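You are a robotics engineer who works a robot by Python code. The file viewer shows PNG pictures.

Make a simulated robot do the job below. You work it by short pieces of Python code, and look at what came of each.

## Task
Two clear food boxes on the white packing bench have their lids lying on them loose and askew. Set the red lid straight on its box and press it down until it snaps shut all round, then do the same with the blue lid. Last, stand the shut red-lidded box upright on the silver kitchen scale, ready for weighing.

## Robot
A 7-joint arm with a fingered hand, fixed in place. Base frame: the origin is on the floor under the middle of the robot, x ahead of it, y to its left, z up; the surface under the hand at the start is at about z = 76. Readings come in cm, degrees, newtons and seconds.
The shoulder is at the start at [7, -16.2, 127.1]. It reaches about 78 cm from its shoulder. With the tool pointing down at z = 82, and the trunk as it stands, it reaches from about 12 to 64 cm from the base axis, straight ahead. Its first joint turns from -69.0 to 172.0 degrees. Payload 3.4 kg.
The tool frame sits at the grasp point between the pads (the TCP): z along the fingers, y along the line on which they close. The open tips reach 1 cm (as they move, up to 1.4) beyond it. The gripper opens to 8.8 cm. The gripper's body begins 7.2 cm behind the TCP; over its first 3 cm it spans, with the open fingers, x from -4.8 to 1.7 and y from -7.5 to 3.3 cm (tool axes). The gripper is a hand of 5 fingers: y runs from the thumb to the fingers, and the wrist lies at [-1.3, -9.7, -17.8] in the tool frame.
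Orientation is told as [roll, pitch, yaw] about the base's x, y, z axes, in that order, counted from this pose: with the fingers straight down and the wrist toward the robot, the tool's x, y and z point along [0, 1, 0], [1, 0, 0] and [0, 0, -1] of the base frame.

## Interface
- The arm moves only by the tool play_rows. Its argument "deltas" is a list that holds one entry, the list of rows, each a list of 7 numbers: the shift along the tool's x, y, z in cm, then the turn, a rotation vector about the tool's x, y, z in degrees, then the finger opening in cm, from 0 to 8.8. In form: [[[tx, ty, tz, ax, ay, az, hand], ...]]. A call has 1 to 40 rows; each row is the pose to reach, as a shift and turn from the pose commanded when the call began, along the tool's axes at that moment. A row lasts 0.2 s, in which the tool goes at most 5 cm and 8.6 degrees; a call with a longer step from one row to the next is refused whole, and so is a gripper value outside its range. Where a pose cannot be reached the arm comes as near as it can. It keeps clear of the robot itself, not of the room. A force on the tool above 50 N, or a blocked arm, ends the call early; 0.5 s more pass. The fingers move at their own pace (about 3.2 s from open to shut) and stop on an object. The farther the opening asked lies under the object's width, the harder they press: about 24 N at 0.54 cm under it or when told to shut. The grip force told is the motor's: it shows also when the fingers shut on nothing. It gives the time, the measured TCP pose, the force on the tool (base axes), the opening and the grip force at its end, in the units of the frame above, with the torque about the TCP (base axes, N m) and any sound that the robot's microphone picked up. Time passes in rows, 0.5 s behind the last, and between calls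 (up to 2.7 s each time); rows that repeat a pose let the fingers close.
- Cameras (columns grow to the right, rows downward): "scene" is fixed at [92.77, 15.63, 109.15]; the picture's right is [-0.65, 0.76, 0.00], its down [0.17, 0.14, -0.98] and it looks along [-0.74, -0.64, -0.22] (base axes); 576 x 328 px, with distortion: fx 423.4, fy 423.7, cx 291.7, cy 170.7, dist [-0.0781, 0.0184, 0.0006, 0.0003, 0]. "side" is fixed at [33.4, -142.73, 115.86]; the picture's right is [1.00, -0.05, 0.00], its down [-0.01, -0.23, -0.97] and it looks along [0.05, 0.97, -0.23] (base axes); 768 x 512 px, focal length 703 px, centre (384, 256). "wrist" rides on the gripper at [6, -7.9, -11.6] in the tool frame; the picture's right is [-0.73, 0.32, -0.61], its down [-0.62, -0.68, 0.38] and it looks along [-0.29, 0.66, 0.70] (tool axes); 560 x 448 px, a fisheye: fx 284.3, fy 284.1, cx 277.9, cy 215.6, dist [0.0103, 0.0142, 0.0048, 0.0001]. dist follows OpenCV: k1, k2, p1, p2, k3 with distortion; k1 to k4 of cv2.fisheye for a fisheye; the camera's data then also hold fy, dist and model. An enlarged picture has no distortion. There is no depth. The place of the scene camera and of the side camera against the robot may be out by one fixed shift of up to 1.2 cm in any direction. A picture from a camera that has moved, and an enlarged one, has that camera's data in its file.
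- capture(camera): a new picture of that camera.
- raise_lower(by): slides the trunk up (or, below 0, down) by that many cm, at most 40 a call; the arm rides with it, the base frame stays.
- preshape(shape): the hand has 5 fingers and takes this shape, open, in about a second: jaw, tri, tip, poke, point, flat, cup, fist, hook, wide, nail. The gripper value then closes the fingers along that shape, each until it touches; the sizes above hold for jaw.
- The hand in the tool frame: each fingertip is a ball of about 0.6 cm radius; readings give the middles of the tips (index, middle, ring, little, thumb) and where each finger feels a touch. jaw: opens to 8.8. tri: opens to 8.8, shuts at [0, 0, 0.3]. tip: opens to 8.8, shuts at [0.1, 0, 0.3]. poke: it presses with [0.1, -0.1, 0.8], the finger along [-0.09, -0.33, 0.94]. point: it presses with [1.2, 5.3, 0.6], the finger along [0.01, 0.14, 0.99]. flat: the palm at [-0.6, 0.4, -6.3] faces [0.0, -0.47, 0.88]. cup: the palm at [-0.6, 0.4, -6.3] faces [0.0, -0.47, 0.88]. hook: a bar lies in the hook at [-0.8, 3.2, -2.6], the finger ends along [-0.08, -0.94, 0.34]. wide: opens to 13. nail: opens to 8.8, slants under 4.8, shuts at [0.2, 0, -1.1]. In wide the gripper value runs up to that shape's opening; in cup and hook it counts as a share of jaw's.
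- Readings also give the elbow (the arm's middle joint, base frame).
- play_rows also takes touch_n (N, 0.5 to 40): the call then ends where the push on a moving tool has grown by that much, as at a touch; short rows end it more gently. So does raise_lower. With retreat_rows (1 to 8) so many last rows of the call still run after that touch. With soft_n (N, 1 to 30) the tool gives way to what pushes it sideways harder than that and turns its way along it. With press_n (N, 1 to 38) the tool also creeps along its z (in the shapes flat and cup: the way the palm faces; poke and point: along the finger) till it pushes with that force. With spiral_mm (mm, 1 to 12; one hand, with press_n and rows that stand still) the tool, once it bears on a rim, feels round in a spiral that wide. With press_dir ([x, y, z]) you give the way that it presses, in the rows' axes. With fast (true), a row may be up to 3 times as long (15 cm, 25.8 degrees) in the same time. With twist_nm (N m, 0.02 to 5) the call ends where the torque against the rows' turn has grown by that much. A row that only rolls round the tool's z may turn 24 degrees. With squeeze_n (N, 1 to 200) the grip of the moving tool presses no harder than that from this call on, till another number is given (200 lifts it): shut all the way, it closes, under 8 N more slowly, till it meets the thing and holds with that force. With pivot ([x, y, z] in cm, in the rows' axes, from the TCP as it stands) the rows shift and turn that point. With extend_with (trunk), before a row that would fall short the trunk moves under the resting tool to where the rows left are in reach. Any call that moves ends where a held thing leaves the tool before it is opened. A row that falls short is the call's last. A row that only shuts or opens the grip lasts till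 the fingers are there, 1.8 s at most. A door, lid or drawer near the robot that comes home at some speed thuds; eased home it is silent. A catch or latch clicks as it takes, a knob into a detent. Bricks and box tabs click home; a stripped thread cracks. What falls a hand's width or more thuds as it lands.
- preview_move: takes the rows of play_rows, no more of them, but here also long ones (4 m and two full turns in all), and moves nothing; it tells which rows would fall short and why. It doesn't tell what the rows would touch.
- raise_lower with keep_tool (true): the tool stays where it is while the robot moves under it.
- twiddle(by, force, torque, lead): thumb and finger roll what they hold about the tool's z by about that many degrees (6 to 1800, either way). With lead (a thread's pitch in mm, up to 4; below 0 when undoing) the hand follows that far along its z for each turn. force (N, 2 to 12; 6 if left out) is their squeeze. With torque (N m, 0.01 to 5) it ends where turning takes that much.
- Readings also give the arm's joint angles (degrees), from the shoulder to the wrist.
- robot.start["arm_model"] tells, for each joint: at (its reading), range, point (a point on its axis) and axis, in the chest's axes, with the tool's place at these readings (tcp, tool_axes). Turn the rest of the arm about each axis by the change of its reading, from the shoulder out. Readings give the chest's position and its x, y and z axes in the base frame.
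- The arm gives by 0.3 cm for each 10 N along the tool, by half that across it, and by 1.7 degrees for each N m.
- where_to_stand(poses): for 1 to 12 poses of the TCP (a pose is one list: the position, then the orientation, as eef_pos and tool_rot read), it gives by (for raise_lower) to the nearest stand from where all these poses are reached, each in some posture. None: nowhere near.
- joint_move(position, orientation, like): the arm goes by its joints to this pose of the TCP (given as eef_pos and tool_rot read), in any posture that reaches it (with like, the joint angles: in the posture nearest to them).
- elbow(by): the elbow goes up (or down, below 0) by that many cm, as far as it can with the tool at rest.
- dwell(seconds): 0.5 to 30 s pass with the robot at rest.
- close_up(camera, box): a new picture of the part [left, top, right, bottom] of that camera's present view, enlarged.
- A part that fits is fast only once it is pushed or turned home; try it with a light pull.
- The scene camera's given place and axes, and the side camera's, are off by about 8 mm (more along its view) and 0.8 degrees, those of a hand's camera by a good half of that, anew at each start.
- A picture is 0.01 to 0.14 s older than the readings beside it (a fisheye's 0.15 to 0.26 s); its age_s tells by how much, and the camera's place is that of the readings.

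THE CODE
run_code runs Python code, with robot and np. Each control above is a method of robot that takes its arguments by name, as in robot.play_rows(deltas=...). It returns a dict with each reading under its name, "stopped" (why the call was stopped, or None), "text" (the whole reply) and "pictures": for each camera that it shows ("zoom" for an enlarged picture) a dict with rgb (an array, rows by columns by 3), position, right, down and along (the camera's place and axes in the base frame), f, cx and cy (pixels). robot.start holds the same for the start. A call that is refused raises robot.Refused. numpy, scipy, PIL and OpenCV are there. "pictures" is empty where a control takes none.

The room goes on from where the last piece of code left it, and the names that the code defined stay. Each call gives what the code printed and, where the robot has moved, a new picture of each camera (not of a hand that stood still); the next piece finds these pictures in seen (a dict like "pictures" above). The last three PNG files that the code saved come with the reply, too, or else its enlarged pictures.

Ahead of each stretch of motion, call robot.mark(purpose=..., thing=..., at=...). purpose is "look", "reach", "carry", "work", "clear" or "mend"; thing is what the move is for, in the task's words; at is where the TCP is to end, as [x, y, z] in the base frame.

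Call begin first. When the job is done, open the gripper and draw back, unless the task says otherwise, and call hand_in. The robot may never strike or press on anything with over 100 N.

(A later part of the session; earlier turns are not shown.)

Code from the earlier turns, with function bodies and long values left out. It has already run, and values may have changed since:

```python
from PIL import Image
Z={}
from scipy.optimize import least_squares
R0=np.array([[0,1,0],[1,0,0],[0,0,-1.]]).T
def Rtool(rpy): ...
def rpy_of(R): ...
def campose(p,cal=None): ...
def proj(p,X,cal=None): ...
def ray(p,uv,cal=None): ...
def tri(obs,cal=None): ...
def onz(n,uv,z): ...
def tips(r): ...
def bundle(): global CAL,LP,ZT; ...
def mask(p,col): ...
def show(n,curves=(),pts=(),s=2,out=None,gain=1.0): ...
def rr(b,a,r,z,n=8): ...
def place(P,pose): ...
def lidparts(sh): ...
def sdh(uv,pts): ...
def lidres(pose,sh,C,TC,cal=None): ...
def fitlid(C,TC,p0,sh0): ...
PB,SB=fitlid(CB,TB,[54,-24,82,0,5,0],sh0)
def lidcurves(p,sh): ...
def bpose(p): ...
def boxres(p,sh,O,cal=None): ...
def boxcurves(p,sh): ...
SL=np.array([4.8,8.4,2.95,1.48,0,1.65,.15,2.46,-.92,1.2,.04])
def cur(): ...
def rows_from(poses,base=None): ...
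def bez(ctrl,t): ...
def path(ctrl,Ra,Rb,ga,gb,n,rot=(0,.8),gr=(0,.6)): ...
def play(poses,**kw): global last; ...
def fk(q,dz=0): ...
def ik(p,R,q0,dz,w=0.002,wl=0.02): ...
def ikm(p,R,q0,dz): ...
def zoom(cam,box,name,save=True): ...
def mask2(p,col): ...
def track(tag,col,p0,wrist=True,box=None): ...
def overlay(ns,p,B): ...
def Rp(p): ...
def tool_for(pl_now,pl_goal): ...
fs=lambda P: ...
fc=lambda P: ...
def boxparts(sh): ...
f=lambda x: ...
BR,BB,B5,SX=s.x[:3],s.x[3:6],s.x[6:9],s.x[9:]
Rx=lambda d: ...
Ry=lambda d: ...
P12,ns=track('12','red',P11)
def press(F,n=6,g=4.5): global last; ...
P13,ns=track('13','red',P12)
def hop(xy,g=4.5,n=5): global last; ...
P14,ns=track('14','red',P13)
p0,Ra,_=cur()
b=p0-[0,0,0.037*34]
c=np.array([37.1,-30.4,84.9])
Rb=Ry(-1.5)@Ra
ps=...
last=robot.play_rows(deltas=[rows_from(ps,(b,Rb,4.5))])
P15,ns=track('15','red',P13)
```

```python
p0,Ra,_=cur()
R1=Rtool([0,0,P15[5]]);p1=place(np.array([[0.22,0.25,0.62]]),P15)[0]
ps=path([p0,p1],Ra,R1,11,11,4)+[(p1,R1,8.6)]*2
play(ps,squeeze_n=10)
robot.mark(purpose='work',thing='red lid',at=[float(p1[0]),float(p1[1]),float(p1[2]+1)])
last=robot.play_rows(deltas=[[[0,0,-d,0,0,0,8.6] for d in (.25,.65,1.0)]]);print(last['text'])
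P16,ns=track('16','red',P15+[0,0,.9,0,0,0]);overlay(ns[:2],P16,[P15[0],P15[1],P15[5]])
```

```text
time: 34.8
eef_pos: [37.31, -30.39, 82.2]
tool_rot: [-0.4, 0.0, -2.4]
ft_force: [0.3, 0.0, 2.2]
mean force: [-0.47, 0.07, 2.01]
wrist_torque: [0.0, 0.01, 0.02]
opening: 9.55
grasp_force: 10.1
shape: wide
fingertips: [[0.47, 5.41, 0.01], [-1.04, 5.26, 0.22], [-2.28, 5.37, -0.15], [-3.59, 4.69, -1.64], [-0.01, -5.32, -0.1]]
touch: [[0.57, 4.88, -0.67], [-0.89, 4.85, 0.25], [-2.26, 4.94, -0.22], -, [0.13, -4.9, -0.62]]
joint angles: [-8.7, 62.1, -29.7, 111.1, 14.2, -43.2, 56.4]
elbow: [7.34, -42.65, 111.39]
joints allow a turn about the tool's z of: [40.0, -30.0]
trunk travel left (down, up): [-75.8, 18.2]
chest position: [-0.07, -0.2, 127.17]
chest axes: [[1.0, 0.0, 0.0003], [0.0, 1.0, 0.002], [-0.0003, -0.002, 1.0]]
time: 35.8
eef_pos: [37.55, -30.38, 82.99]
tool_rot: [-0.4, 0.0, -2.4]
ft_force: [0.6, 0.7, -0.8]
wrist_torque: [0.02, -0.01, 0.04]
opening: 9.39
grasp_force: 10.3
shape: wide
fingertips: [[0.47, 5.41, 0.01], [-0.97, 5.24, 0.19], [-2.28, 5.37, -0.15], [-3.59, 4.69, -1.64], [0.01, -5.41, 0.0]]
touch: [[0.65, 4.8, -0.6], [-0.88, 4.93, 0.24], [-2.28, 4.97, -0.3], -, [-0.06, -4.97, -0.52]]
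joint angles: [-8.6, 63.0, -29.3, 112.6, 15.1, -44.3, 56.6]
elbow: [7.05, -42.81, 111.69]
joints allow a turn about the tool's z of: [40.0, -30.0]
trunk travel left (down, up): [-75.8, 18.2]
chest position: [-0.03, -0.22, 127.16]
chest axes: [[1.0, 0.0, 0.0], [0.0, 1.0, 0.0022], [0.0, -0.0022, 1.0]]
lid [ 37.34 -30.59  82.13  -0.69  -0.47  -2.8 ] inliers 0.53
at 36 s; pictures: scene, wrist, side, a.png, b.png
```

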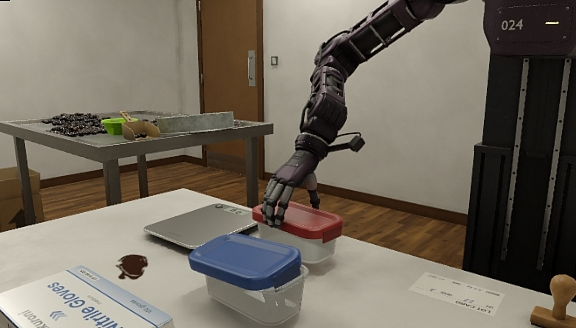

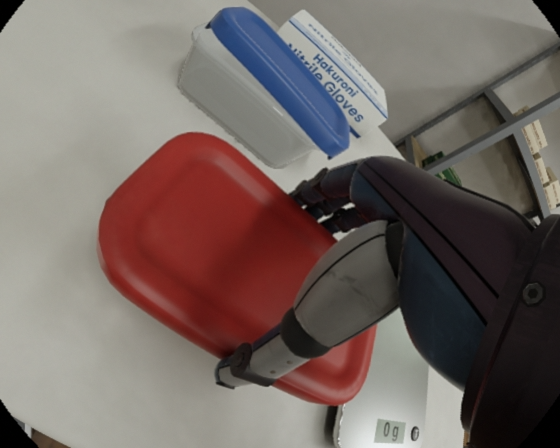

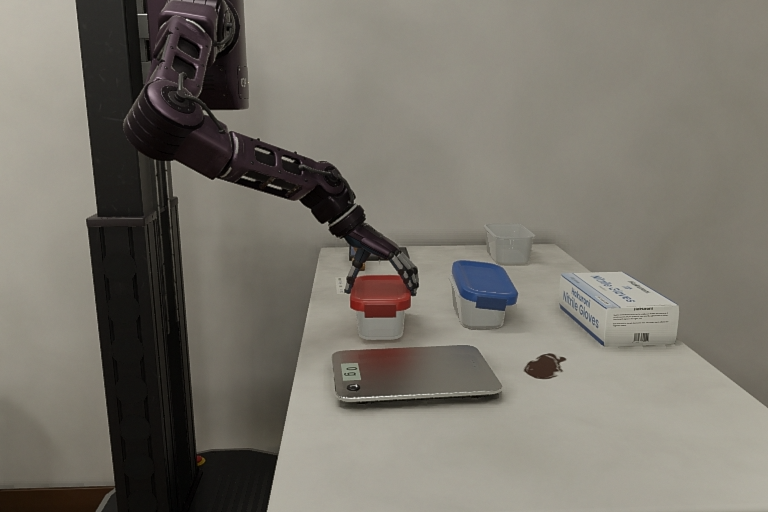

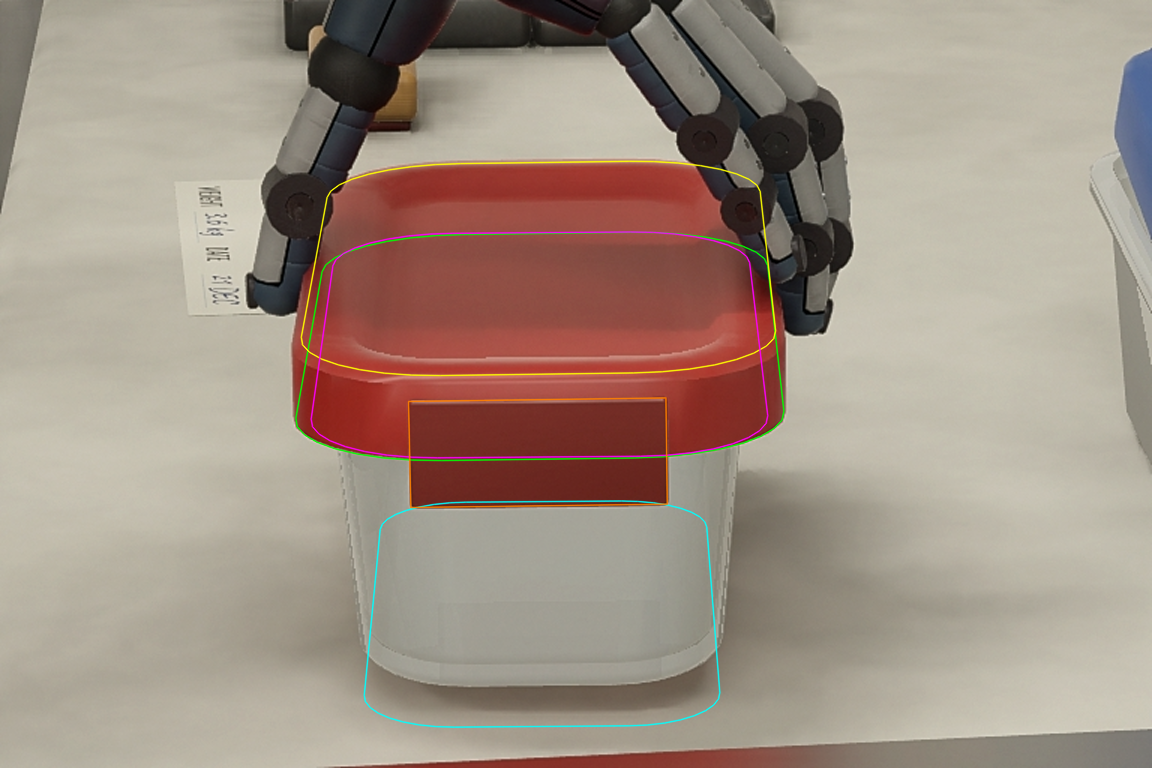

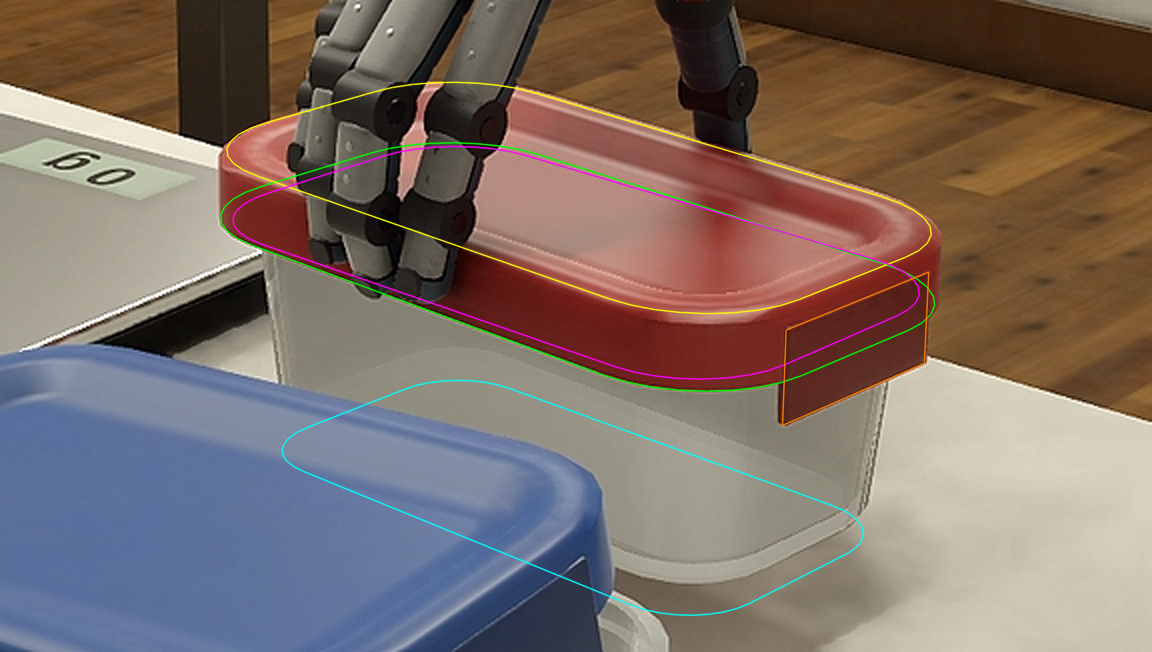

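```python
p0,Ra,_=cur()
robot.mark(purpose='clear',thing='red lid',at=[float(p0[0]),float(p0[1]),float(p0[2]-.8)])
play([(p0-[0,0,d],Ra,8.6) for d in (.3,.62,.8)]+[(p0-[0,0,.8],Ra,11.2)])
p0,Ra,_=cur()
Rgb=Rtool(PB[3:6]);pgb=place(np.array([[0.2,0.35,0.66]]),PB)[0]
p1=pgb-Rgb[:,2]*1.8
robot.mark(purpose='reach',thing='blue lid',at=[float(v) for v in pgb])
ps=path([p0,p0+[0,0,9],p1-Rgb[:,2]*6.5,p1],Ra,Rgb,11.2,11.2,12,rot=(.15,.85))
pv=robot.preview_move(deltas=[rows_from(ps)])['text'];print(pv)
if pv.startswith('every'): play(ps)
P17,ns=track('17','blue',PB);overlay(ns,P17,BB);print((tips(last)-P17[:3])@Rp(P17))
```

```text
time: 37.3
eef_pos: [37.39, -30.33, 82.13]
tool_rot: [-0.4, 0.0, -2.4]
ft_force: [0.8, 0.1, 0.4]
wrist_torque: [-0.01, -0.02, -0.01]
opening: 11.2
grasp_force: 0.0
shape: wide
fingertips: [[0.64, 6.13, -0.54], [-0.9, 6.16, -0.32], [-2.29, 6.18, -0.78], [-3.57, 5.86, -2.3], [-0.04, -6.31, -0.53]]
joint angles: [-8.7, 61.9, -29.6, 111.2, 14.3, -43.5, 56.2]
elbow: [6.82, -42.77, 111.1]
joints allow a turn about the tool's z of: [40.0, -30.0]
trunk travel left (down, up): [-75.8, 18.2]
chest position: [-0.04, -0.22, 127.17]
chest axes: [[1.0, 0.0, 0.0001], [0.0, 1.0, 0.0022], [-0.0001, -0.0022, 1.0]]
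every row is in reach
fingertips at the last pose, as now bent (base frame): [[62.2, -24.7, 84.3], [62.2, -26.1, 84.1], [62.2, -27.5, 84.3], [62.0, -29.0, 85.9], [49.8, -25.2, 86.0]]
time: 40.5
eef_pos: [55.97, -25.19, 84.57]
tool_rot: [5.3, 7.4, -0.4]
ft_force: [-0.4, 0.7, 0.1]
wrist_torque: [0.02, 0.01, -0.03]
opening: 11.22
grasp_force: 0.1
shape: wide
fingertips: [[0.64, 6.13, -0.54], [-0.9, 6.16, -0.32], [-2.29, 6.18, -0.78], [-3.57, 5.86, -2.3], [-0.04, -6.31, -0.53]]
joint angles: [34.6, 37.9, -40.1, 73.0, 42.9, -55.7, 22.6]
elbow: [23.21, -33.64, 107.4]
joints allow a turn about the tool's z of: [50.0, -60.0]
trunk travel left (down, up): [-75.8, 18.2]
chest position: [0.08, -0.29, 127.22]
chest axes: [[1.0, 0.0, -0.0007], [0.0, 1.0, 0.0019], [0.0007, -0.0019, 1.0]]
lid [ 55.43 -25.15  82.13   5.28   7.41  -0.1 ] inliers 0.82
[[ 6.36  0.8   3.02]
 [ 6.38 -0.74  2.8 ]
 [ 6.39 -2.13  3.26]
 [ 6.06 -3.41  4.78]
 [-6.09  0.19  3.  ]]
at 41 s; pictures: scene, wrist, side, a.png, b.png, c.png
```

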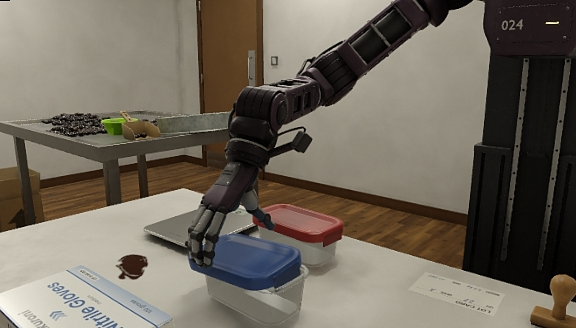

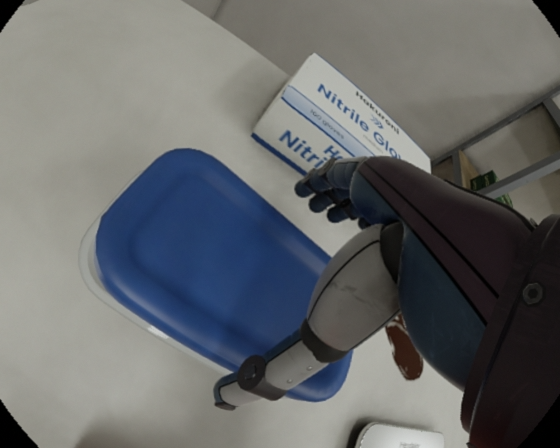

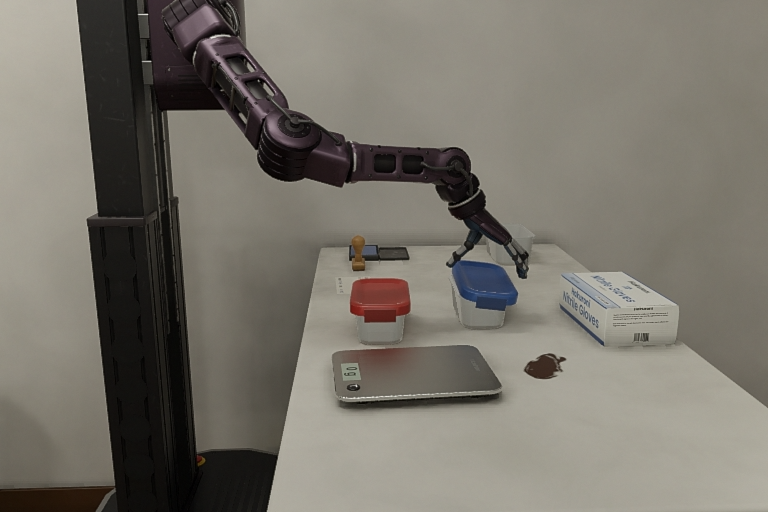

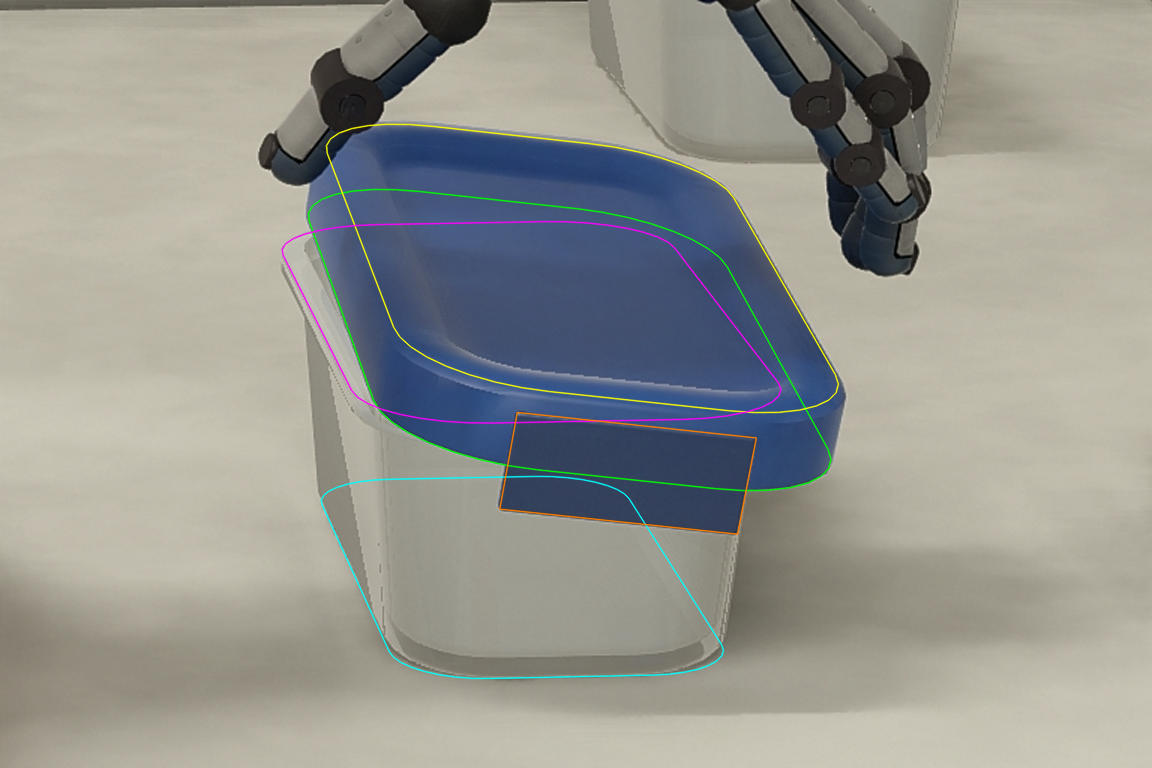

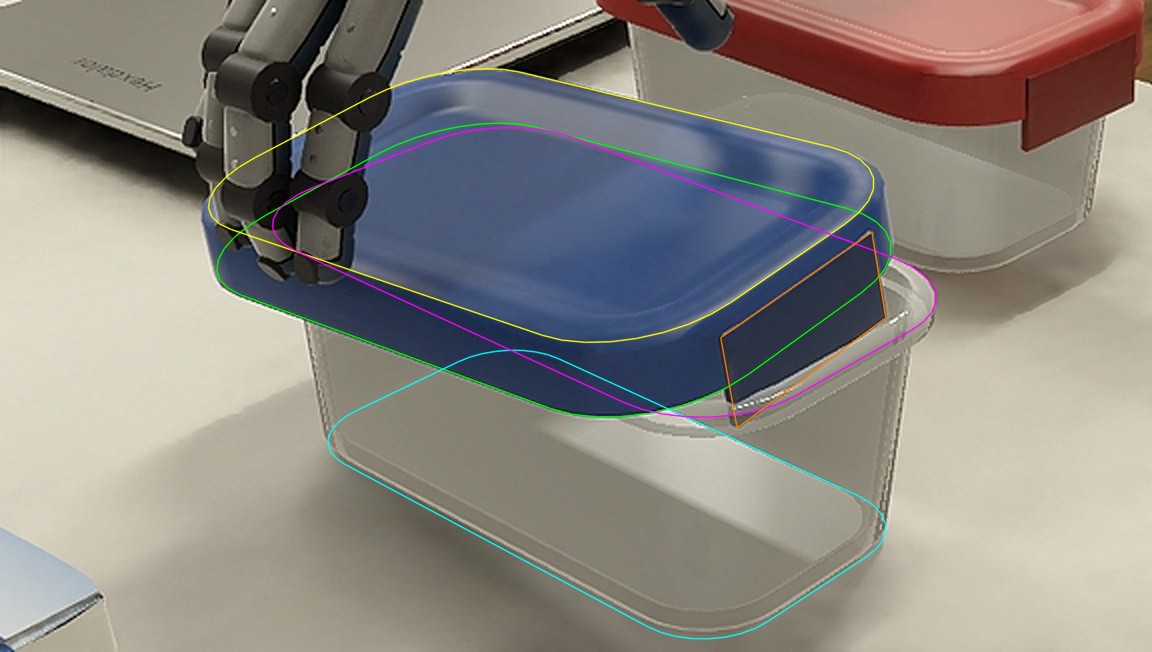

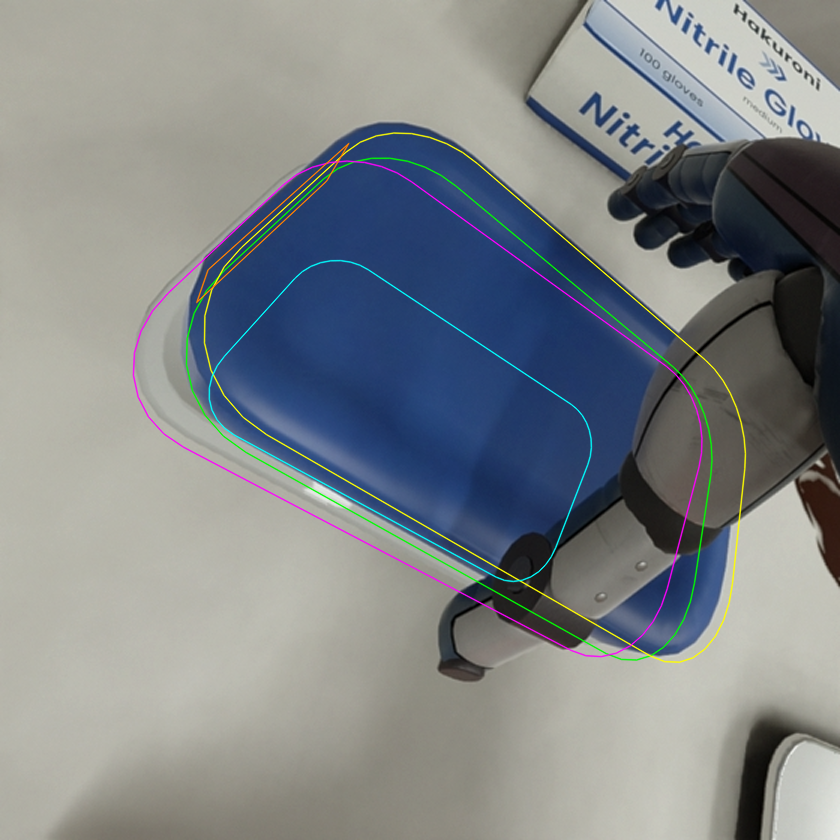

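```python
p0,Ra,_=cur()
pgb=place(np.array([[0.22,0.35,0.66]]),P17)[0]
play(path([p0,pgb],Ra,Rgb,11.2,11.2,3)+[(pgb,Rgb,8.6)]*2,squeeze_n=10)
P18,ns=track('18','blue',P17);overlay(ns[:2],P18,BB);print((tips(last)-P18[:3])@Rp(P18))
```

```text
time: 42.9
eef_pos: [55.97, -24.95, 83.06]
tool_rot: [5.4, 7.1, 0.0]
ft_force: [0.7, -0.3, 3.9]
mean force: [0.11, -0.07, 4.05]
wrist_torque: [0.03, -0.14, 0.04]
opening: 9.34
grasp_force: 10.1
shape: wide
fingertips: [[0.59, 5.41, 0.01], [-0.89, 5.09, 0.15], [-2.26, 4.99, 0.02], [-3.65, 4.59, -1.5], [-0.06, -5.55, -0.16]]
touch: [[0.55, 4.7, -0.56], [-0.89, 4.6, 0.16], [-2.31, 4.64, -0.25], -, [0.14, -5.1, -0.73]]
joint angles: [33.8, 36.7, -40.3, 70.5, 42.8, -52.9, 21.2]
elbow: [23.23, -33.32, 106.92]
joints allow a turn about the tool's z of: [50.0, -50.0]
trunk travel left (down, up): [-75.8, 18.2]
chest position: [0.05, -0.19, 127.07]
chest axes: [[1.0, 0.0, -0.0002], [0.0, 1.0, 0.0017], [0.0002, -0.0017, 1.0]]
lid [ 55.2  -25.1   82.21   5.27   8.53  -0.56] inliers 0.62
[[ 6.03  0.9   1.06]
 [ 5.73 -0.58  0.91]
 [ 5.64 -1.95  1.03]
 [ 5.22 -3.35  2.54]
 [-4.92  0.12  0.96]]
at 43 s; pictures: scene, wrist, side, a.png, b.png
```

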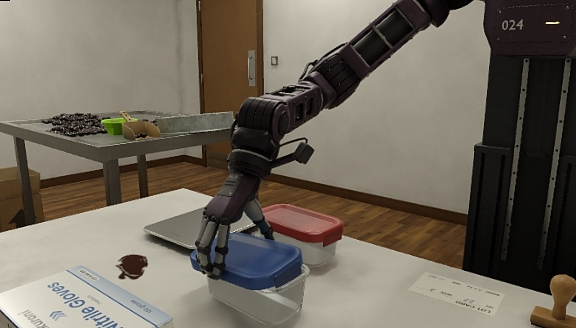

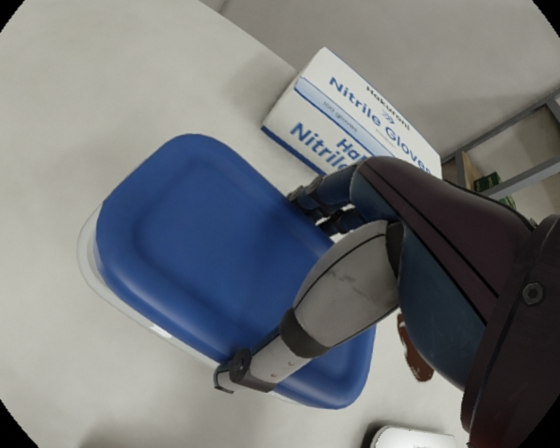

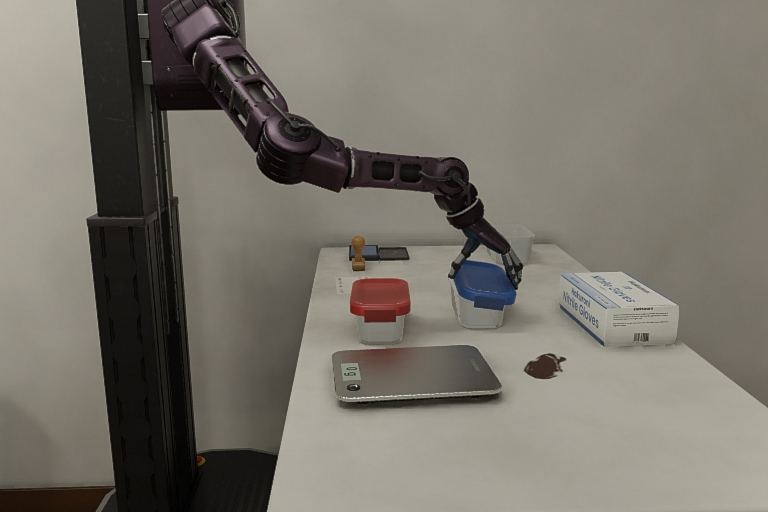

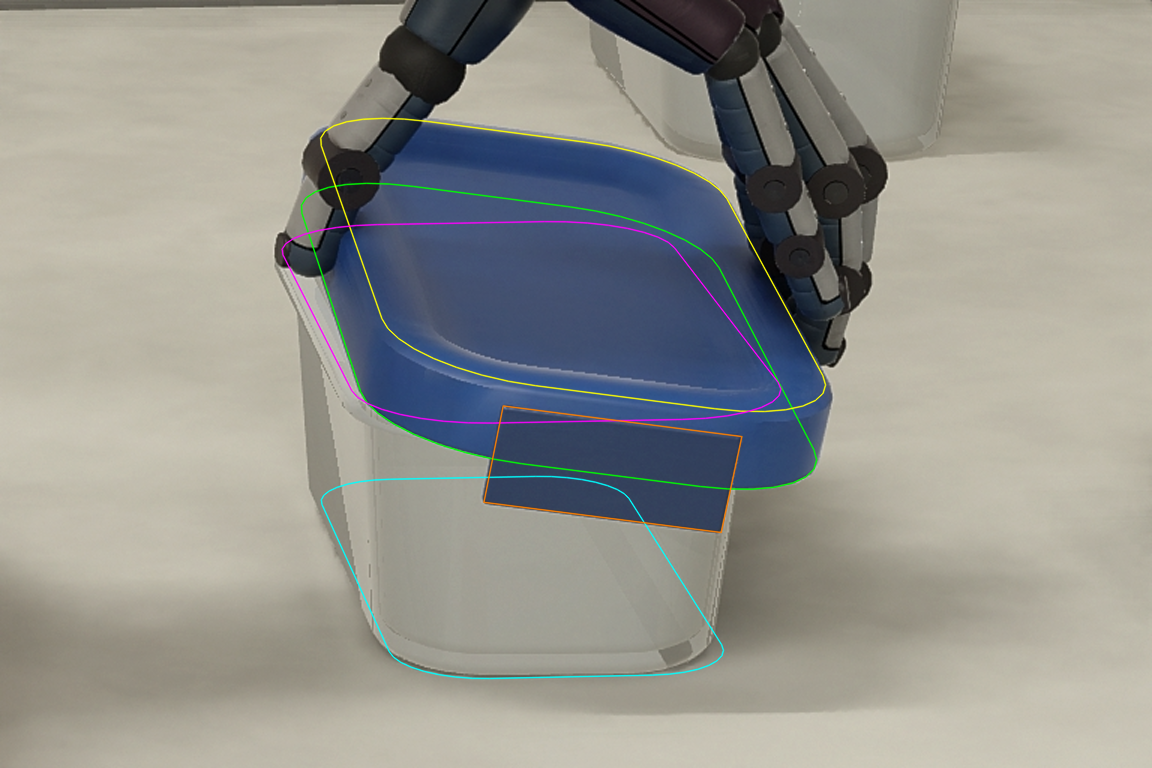

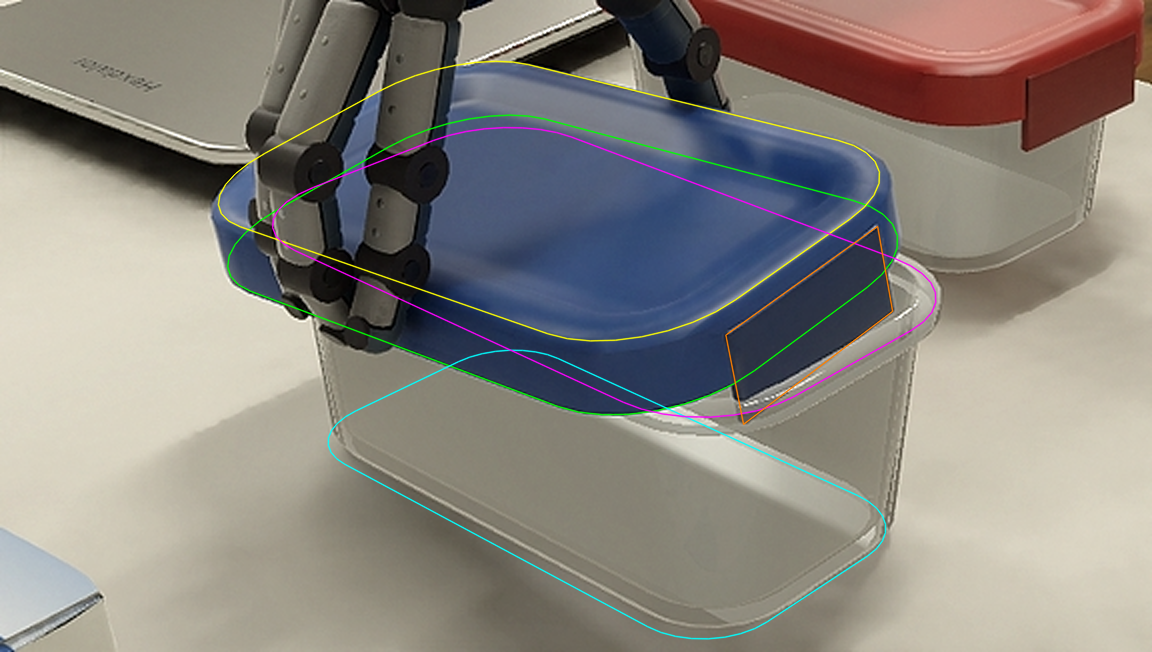

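```python
goal=np.array([54.55,-24.1,83.6,1.5,0,0])
p1,R1=tool_for(P18,goal);p0,Ra,_=cur()
robot.mark(purpose='carry',thing='blue lid',at=[float(p1[0]),float(p1[1]),float(p1[2]-2.2)])
play(path([p0,p0+[0,0,1.8],p1],Ra,R1,8.6,8.6,6,rot=(.1,1)))
P19,ns=track('19','blue',goal);overlay(ns[:2],P19,[54.55,-24.06,0])
```

```text
time: 44.3
eef_pos: [54.96, -23.73, 84.37]
tool_rot: [1.8, -1.2, 0.8]
ft_force: [-0.1, 0.3, 0.0]
wrist_torque: [0.02, 0.0, 0.01]
opening: 9.49
grasp_force: 10.2
shape: wide
fingertips: [[0.62, 5.22, 0.09], [-0.87, 5.17, 0.21], [-2.25, 5.17, -0.16], [-3.65, 4.59, -1.5], [-0.11, -5.35, -0.12]]
touch: [[0.52, 4.78, -0.1], [-0.84, 4.84, 0.05], [-2.36, 4.86, -0.35], -, [-0.06, -4.99, -0.52]]
joint angles: [27.9, 40.0, -40.5, 83.6, 29.8, -50.2, 32.1]
elbow: [20.69, -34.43, 106.03]
joints allow a turn about the tool's z of: [40.0, -80.0]
trunk travel left (down, up): [-75.8, 18.2]
chest position: [0.18, -0.24, 127.04]
chest axes: [[1.0, 0.0, -0.0007], [0.0, 1.0, 0.0019], [0.0007, -0.0019, 1.0]]
lid [ 54.14 -25.16  83.15 -10.05   3.73   3.03] inliers 0.33
at 44 s; pictures: scene, wrist, side, a.png, b.png
```

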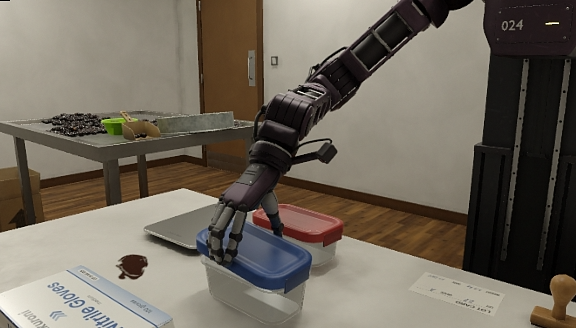

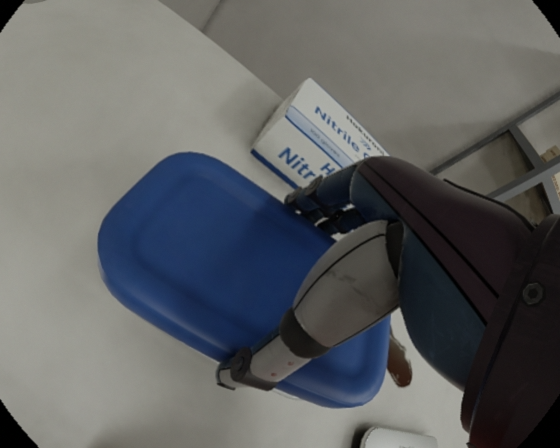

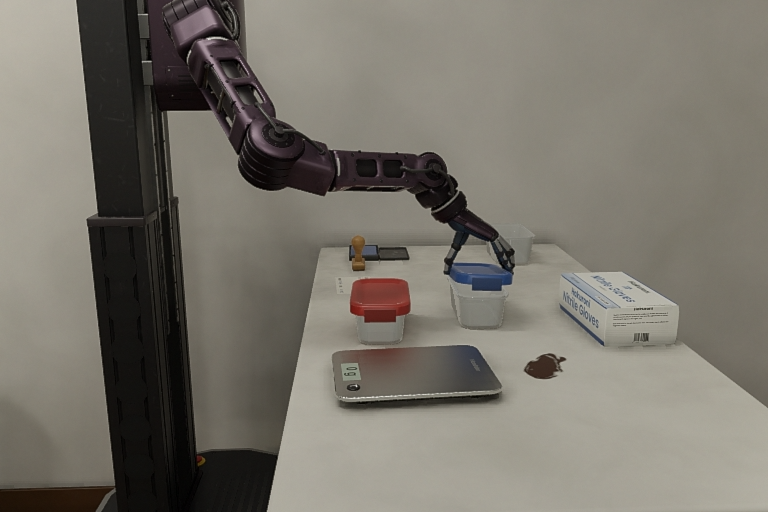

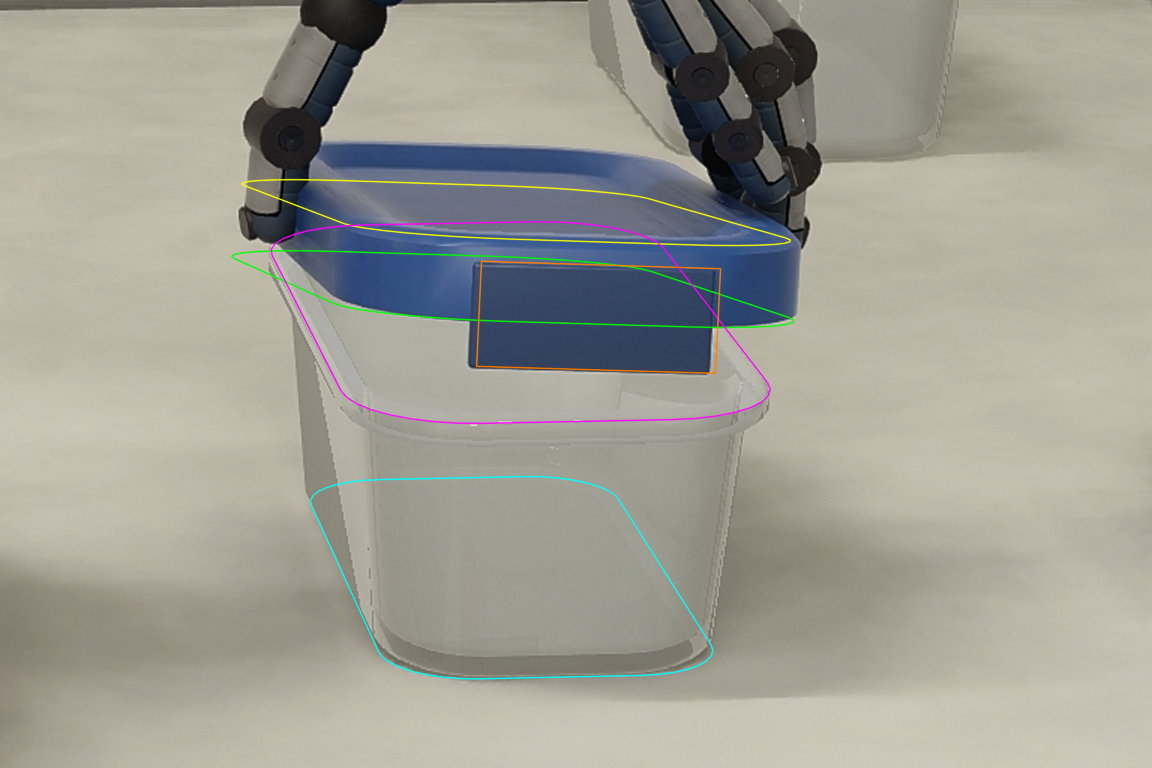

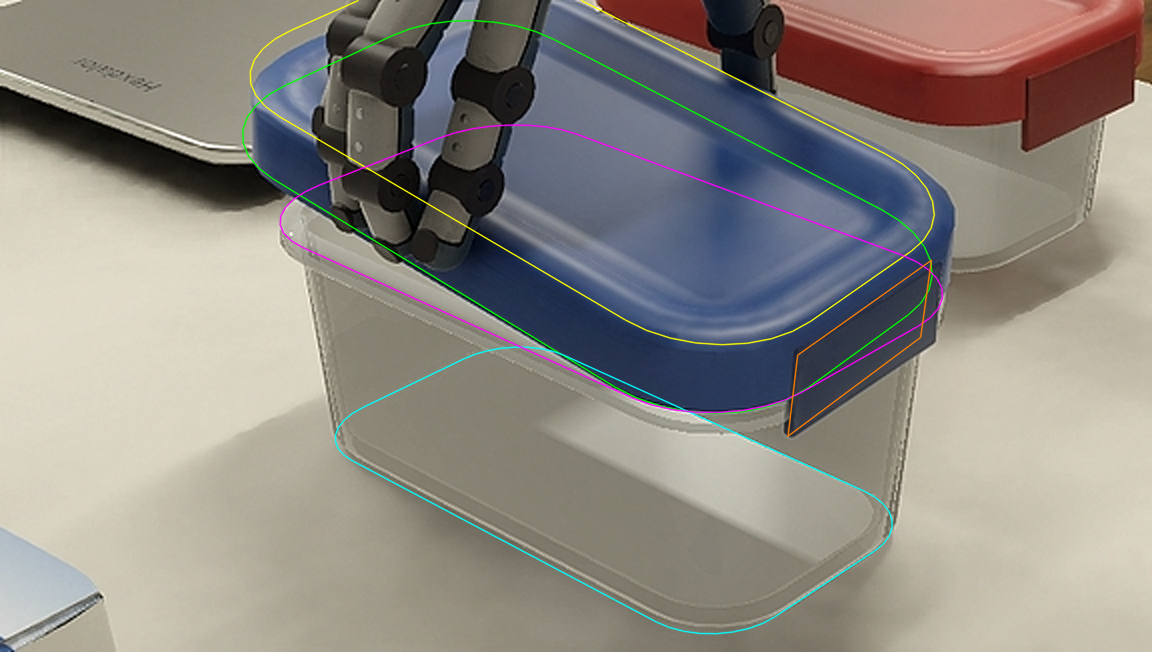

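```python
f15=lambda P:[((x+.5)/1.5-.5,(y+.5)/1.5-.5) for x,y in P]
f2=lambda P:[((x+.5)/2-.5,(y+.5)/2-.5) for x,y in P]
def refit(ns,col,p,TC=[]):
    C={n:mask2(Z[n],col)[::5] for n in ns[:2]}
    for fs in [2,1]:
        s=least_squares(lambda x:lidres(x,SL,C,TC*3),p,loss='cauchy',f_scale=fs);p=s.x
    s=least_squares(lambda x:lidres(x,SL,C,TC),p,loss='arctan',f_scale=1.5);p=s.x
    print('lid',p,'inliers',(abs(s.fun)<1.5).mean().round(2));return p
tc=f15([(468,367),(711,373),(714,269),(472,263)])
P19=refit(ns,'blue',np.array([54.6,-24.4,83.35,-6,2.5,0]),[('s19',1,i,uv) for i,uv in enumerate(tc)])
cv=lidcurves(P19,SL)
a=show('s19',[cv[0],cv[2]],s=3,gain=1.2)[250:1400,480:1680];Image.fromarray(a).save('a.png')
a=show('c19',[cv[2]],s=3,gain=1.2)[0:978,330:1530];Image.fromarray(a).save('b.png')
```

```text
lid [ 54.6  -24.32  83.37  -7.01   2.82   0.13] inliers 0.43
at 44 s; pictures: a.png, b.png
```

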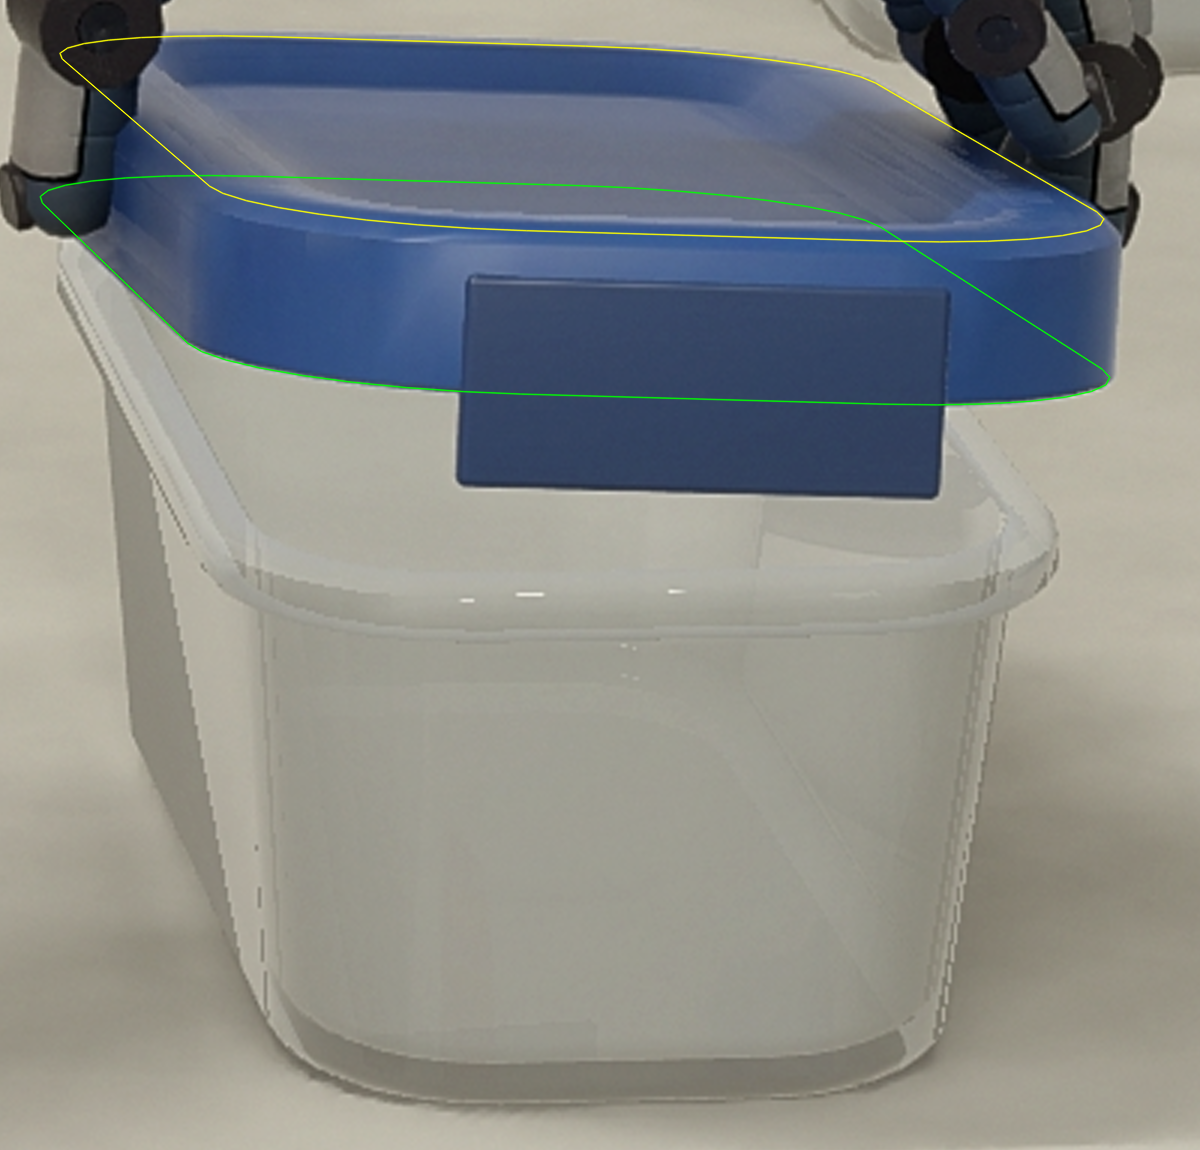

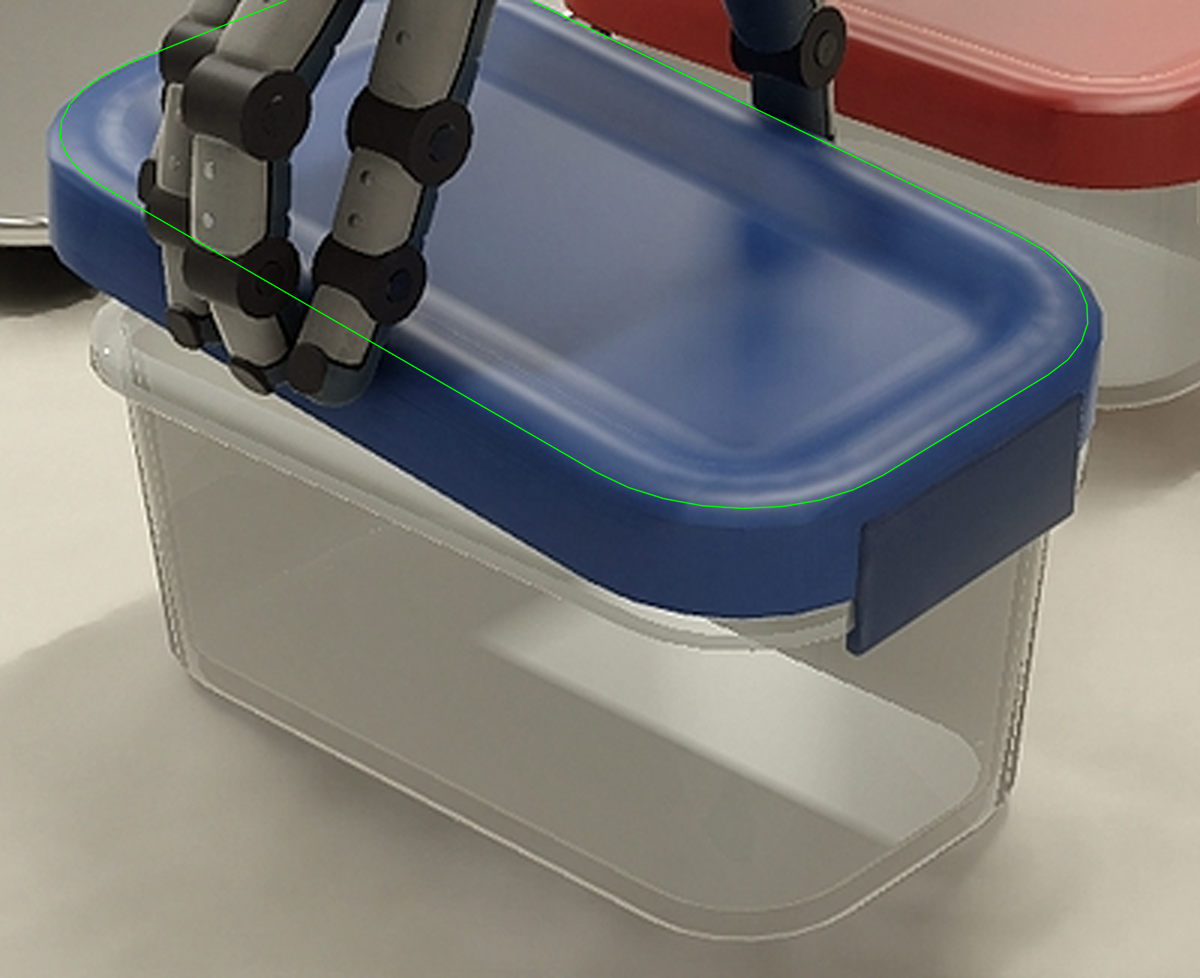

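```python
fs_=lambda P:[((x+480+.5)/3-.5,(y+250+.5)/3-.5) for x,y in P]
fc_=lambda P:[((x+330+.5)/3-.5,(y+.5)/3-.5) for x,y in P]
O19=[('s19','r',fs_([(57,265),(57,288),(80,333),(100,372),(965,408),(1010,460),(1048,505),(1059,550)])),
     ('s19','w',fs_([(106,410),(118,570),(131,730),(190,860),(250,988),(450,1102),(620,1103),(780,1098),(946,1020),(976,820),(1007,625)])),
     ('c19','r',fc_([(90,345),(97,315),(108,302)])),
     ('c19','w',fc_([(127,410),(148,535),(168,648),(200,688),(400,797),(600,903),(750,940),(900,880),(1015,785),(1033,660),(1050,540)]))]
s=least_squares(lambda x:boxres(x,SX,O19),[54.55,-24.06,0],loss='soft_l1');B19=s.x;print(B19,s.fun)
goal=np.array([B19[0],B19[1]-0.02,82.65,0.5,0,B19[2]])
p1,R1=tool_for(P19,goal);p0,Ra,_=cur();print(p1,rpy_of(R1))
assert np.linalg.norm(B19[:2]-[54.55,-24.06])<.3 and abs(B19[2])<2
play(path([p0,p1],Ra,R1,8.6,8.6,4,rot=(0,.9)))
P20,ns=track('20','blue',goal-[0,0,0,2,0,0]);overlay(ns[:2],P20,B19)
```

```text
[ 54.52 -24.02   0.32] [-0.13  0.07 -0.12 -0.04 -0.93 -0.26  0.15  0.14 -0.58  0.1   0.57 -1.01 -0.82 -0.86  0.05 -0.23 -0.59 -0.62 -0.26  0.47  0.17  0.23  0.63  0.89
  0.9  -0.69  0.12  0.38 -2.15 -0.44  0.58  0.69  0.73]
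[ 54.83 -23.58  83.74] [ 9.29 -4.07  0.45]
time: 45.4
eef_pos: [54.88, -23.63, 83.8]
tool_rot: [9.0, -4.2, 0.1]
ft_force: [-0.2, 0.2, -0.8]
wrist_torque: [0.03, 0.0, 0.02]
opening: 9.37
grasp_force: 9.2
shape: wide
fingertips: [[0.54, 5.18, 0.16], [-0.87, 5.17, 0.21], [-2.25, 5.17, -0.16], [-3.65, 4.59, -1.5], [-0.04, -5.49, -0.1]]
touch: [[0.53, 4.88, -0.07], [-0.91, 4.68, 0.18], [-2.21, 4.87, -0.29], -, [-0.03, -4.91, -0.55]]
joint angles: [25.1, 41.1, -38.4, 81.8, 36.2, -41.3, 30.3]
elbow: [19.26, -35.38, 105.73]
joints allow a turn about the tool's z of: [60.0, -20.0]
trunk travel left (down, up): [-75.8, 18.2]
chest position: [0.17, -0.25, 127.04]
chest axes: [[1.0, 0.0, -0.0005], [0.0, 1.0, 0.002], [0.0005, -0.002, 1.0]]
lid [ 54.56 -24.18  82.73  -2.98  -0.02  -0.11] inliers 0.65
at 45 s; pictures: scene, wrist, side, a.png, b.png
```

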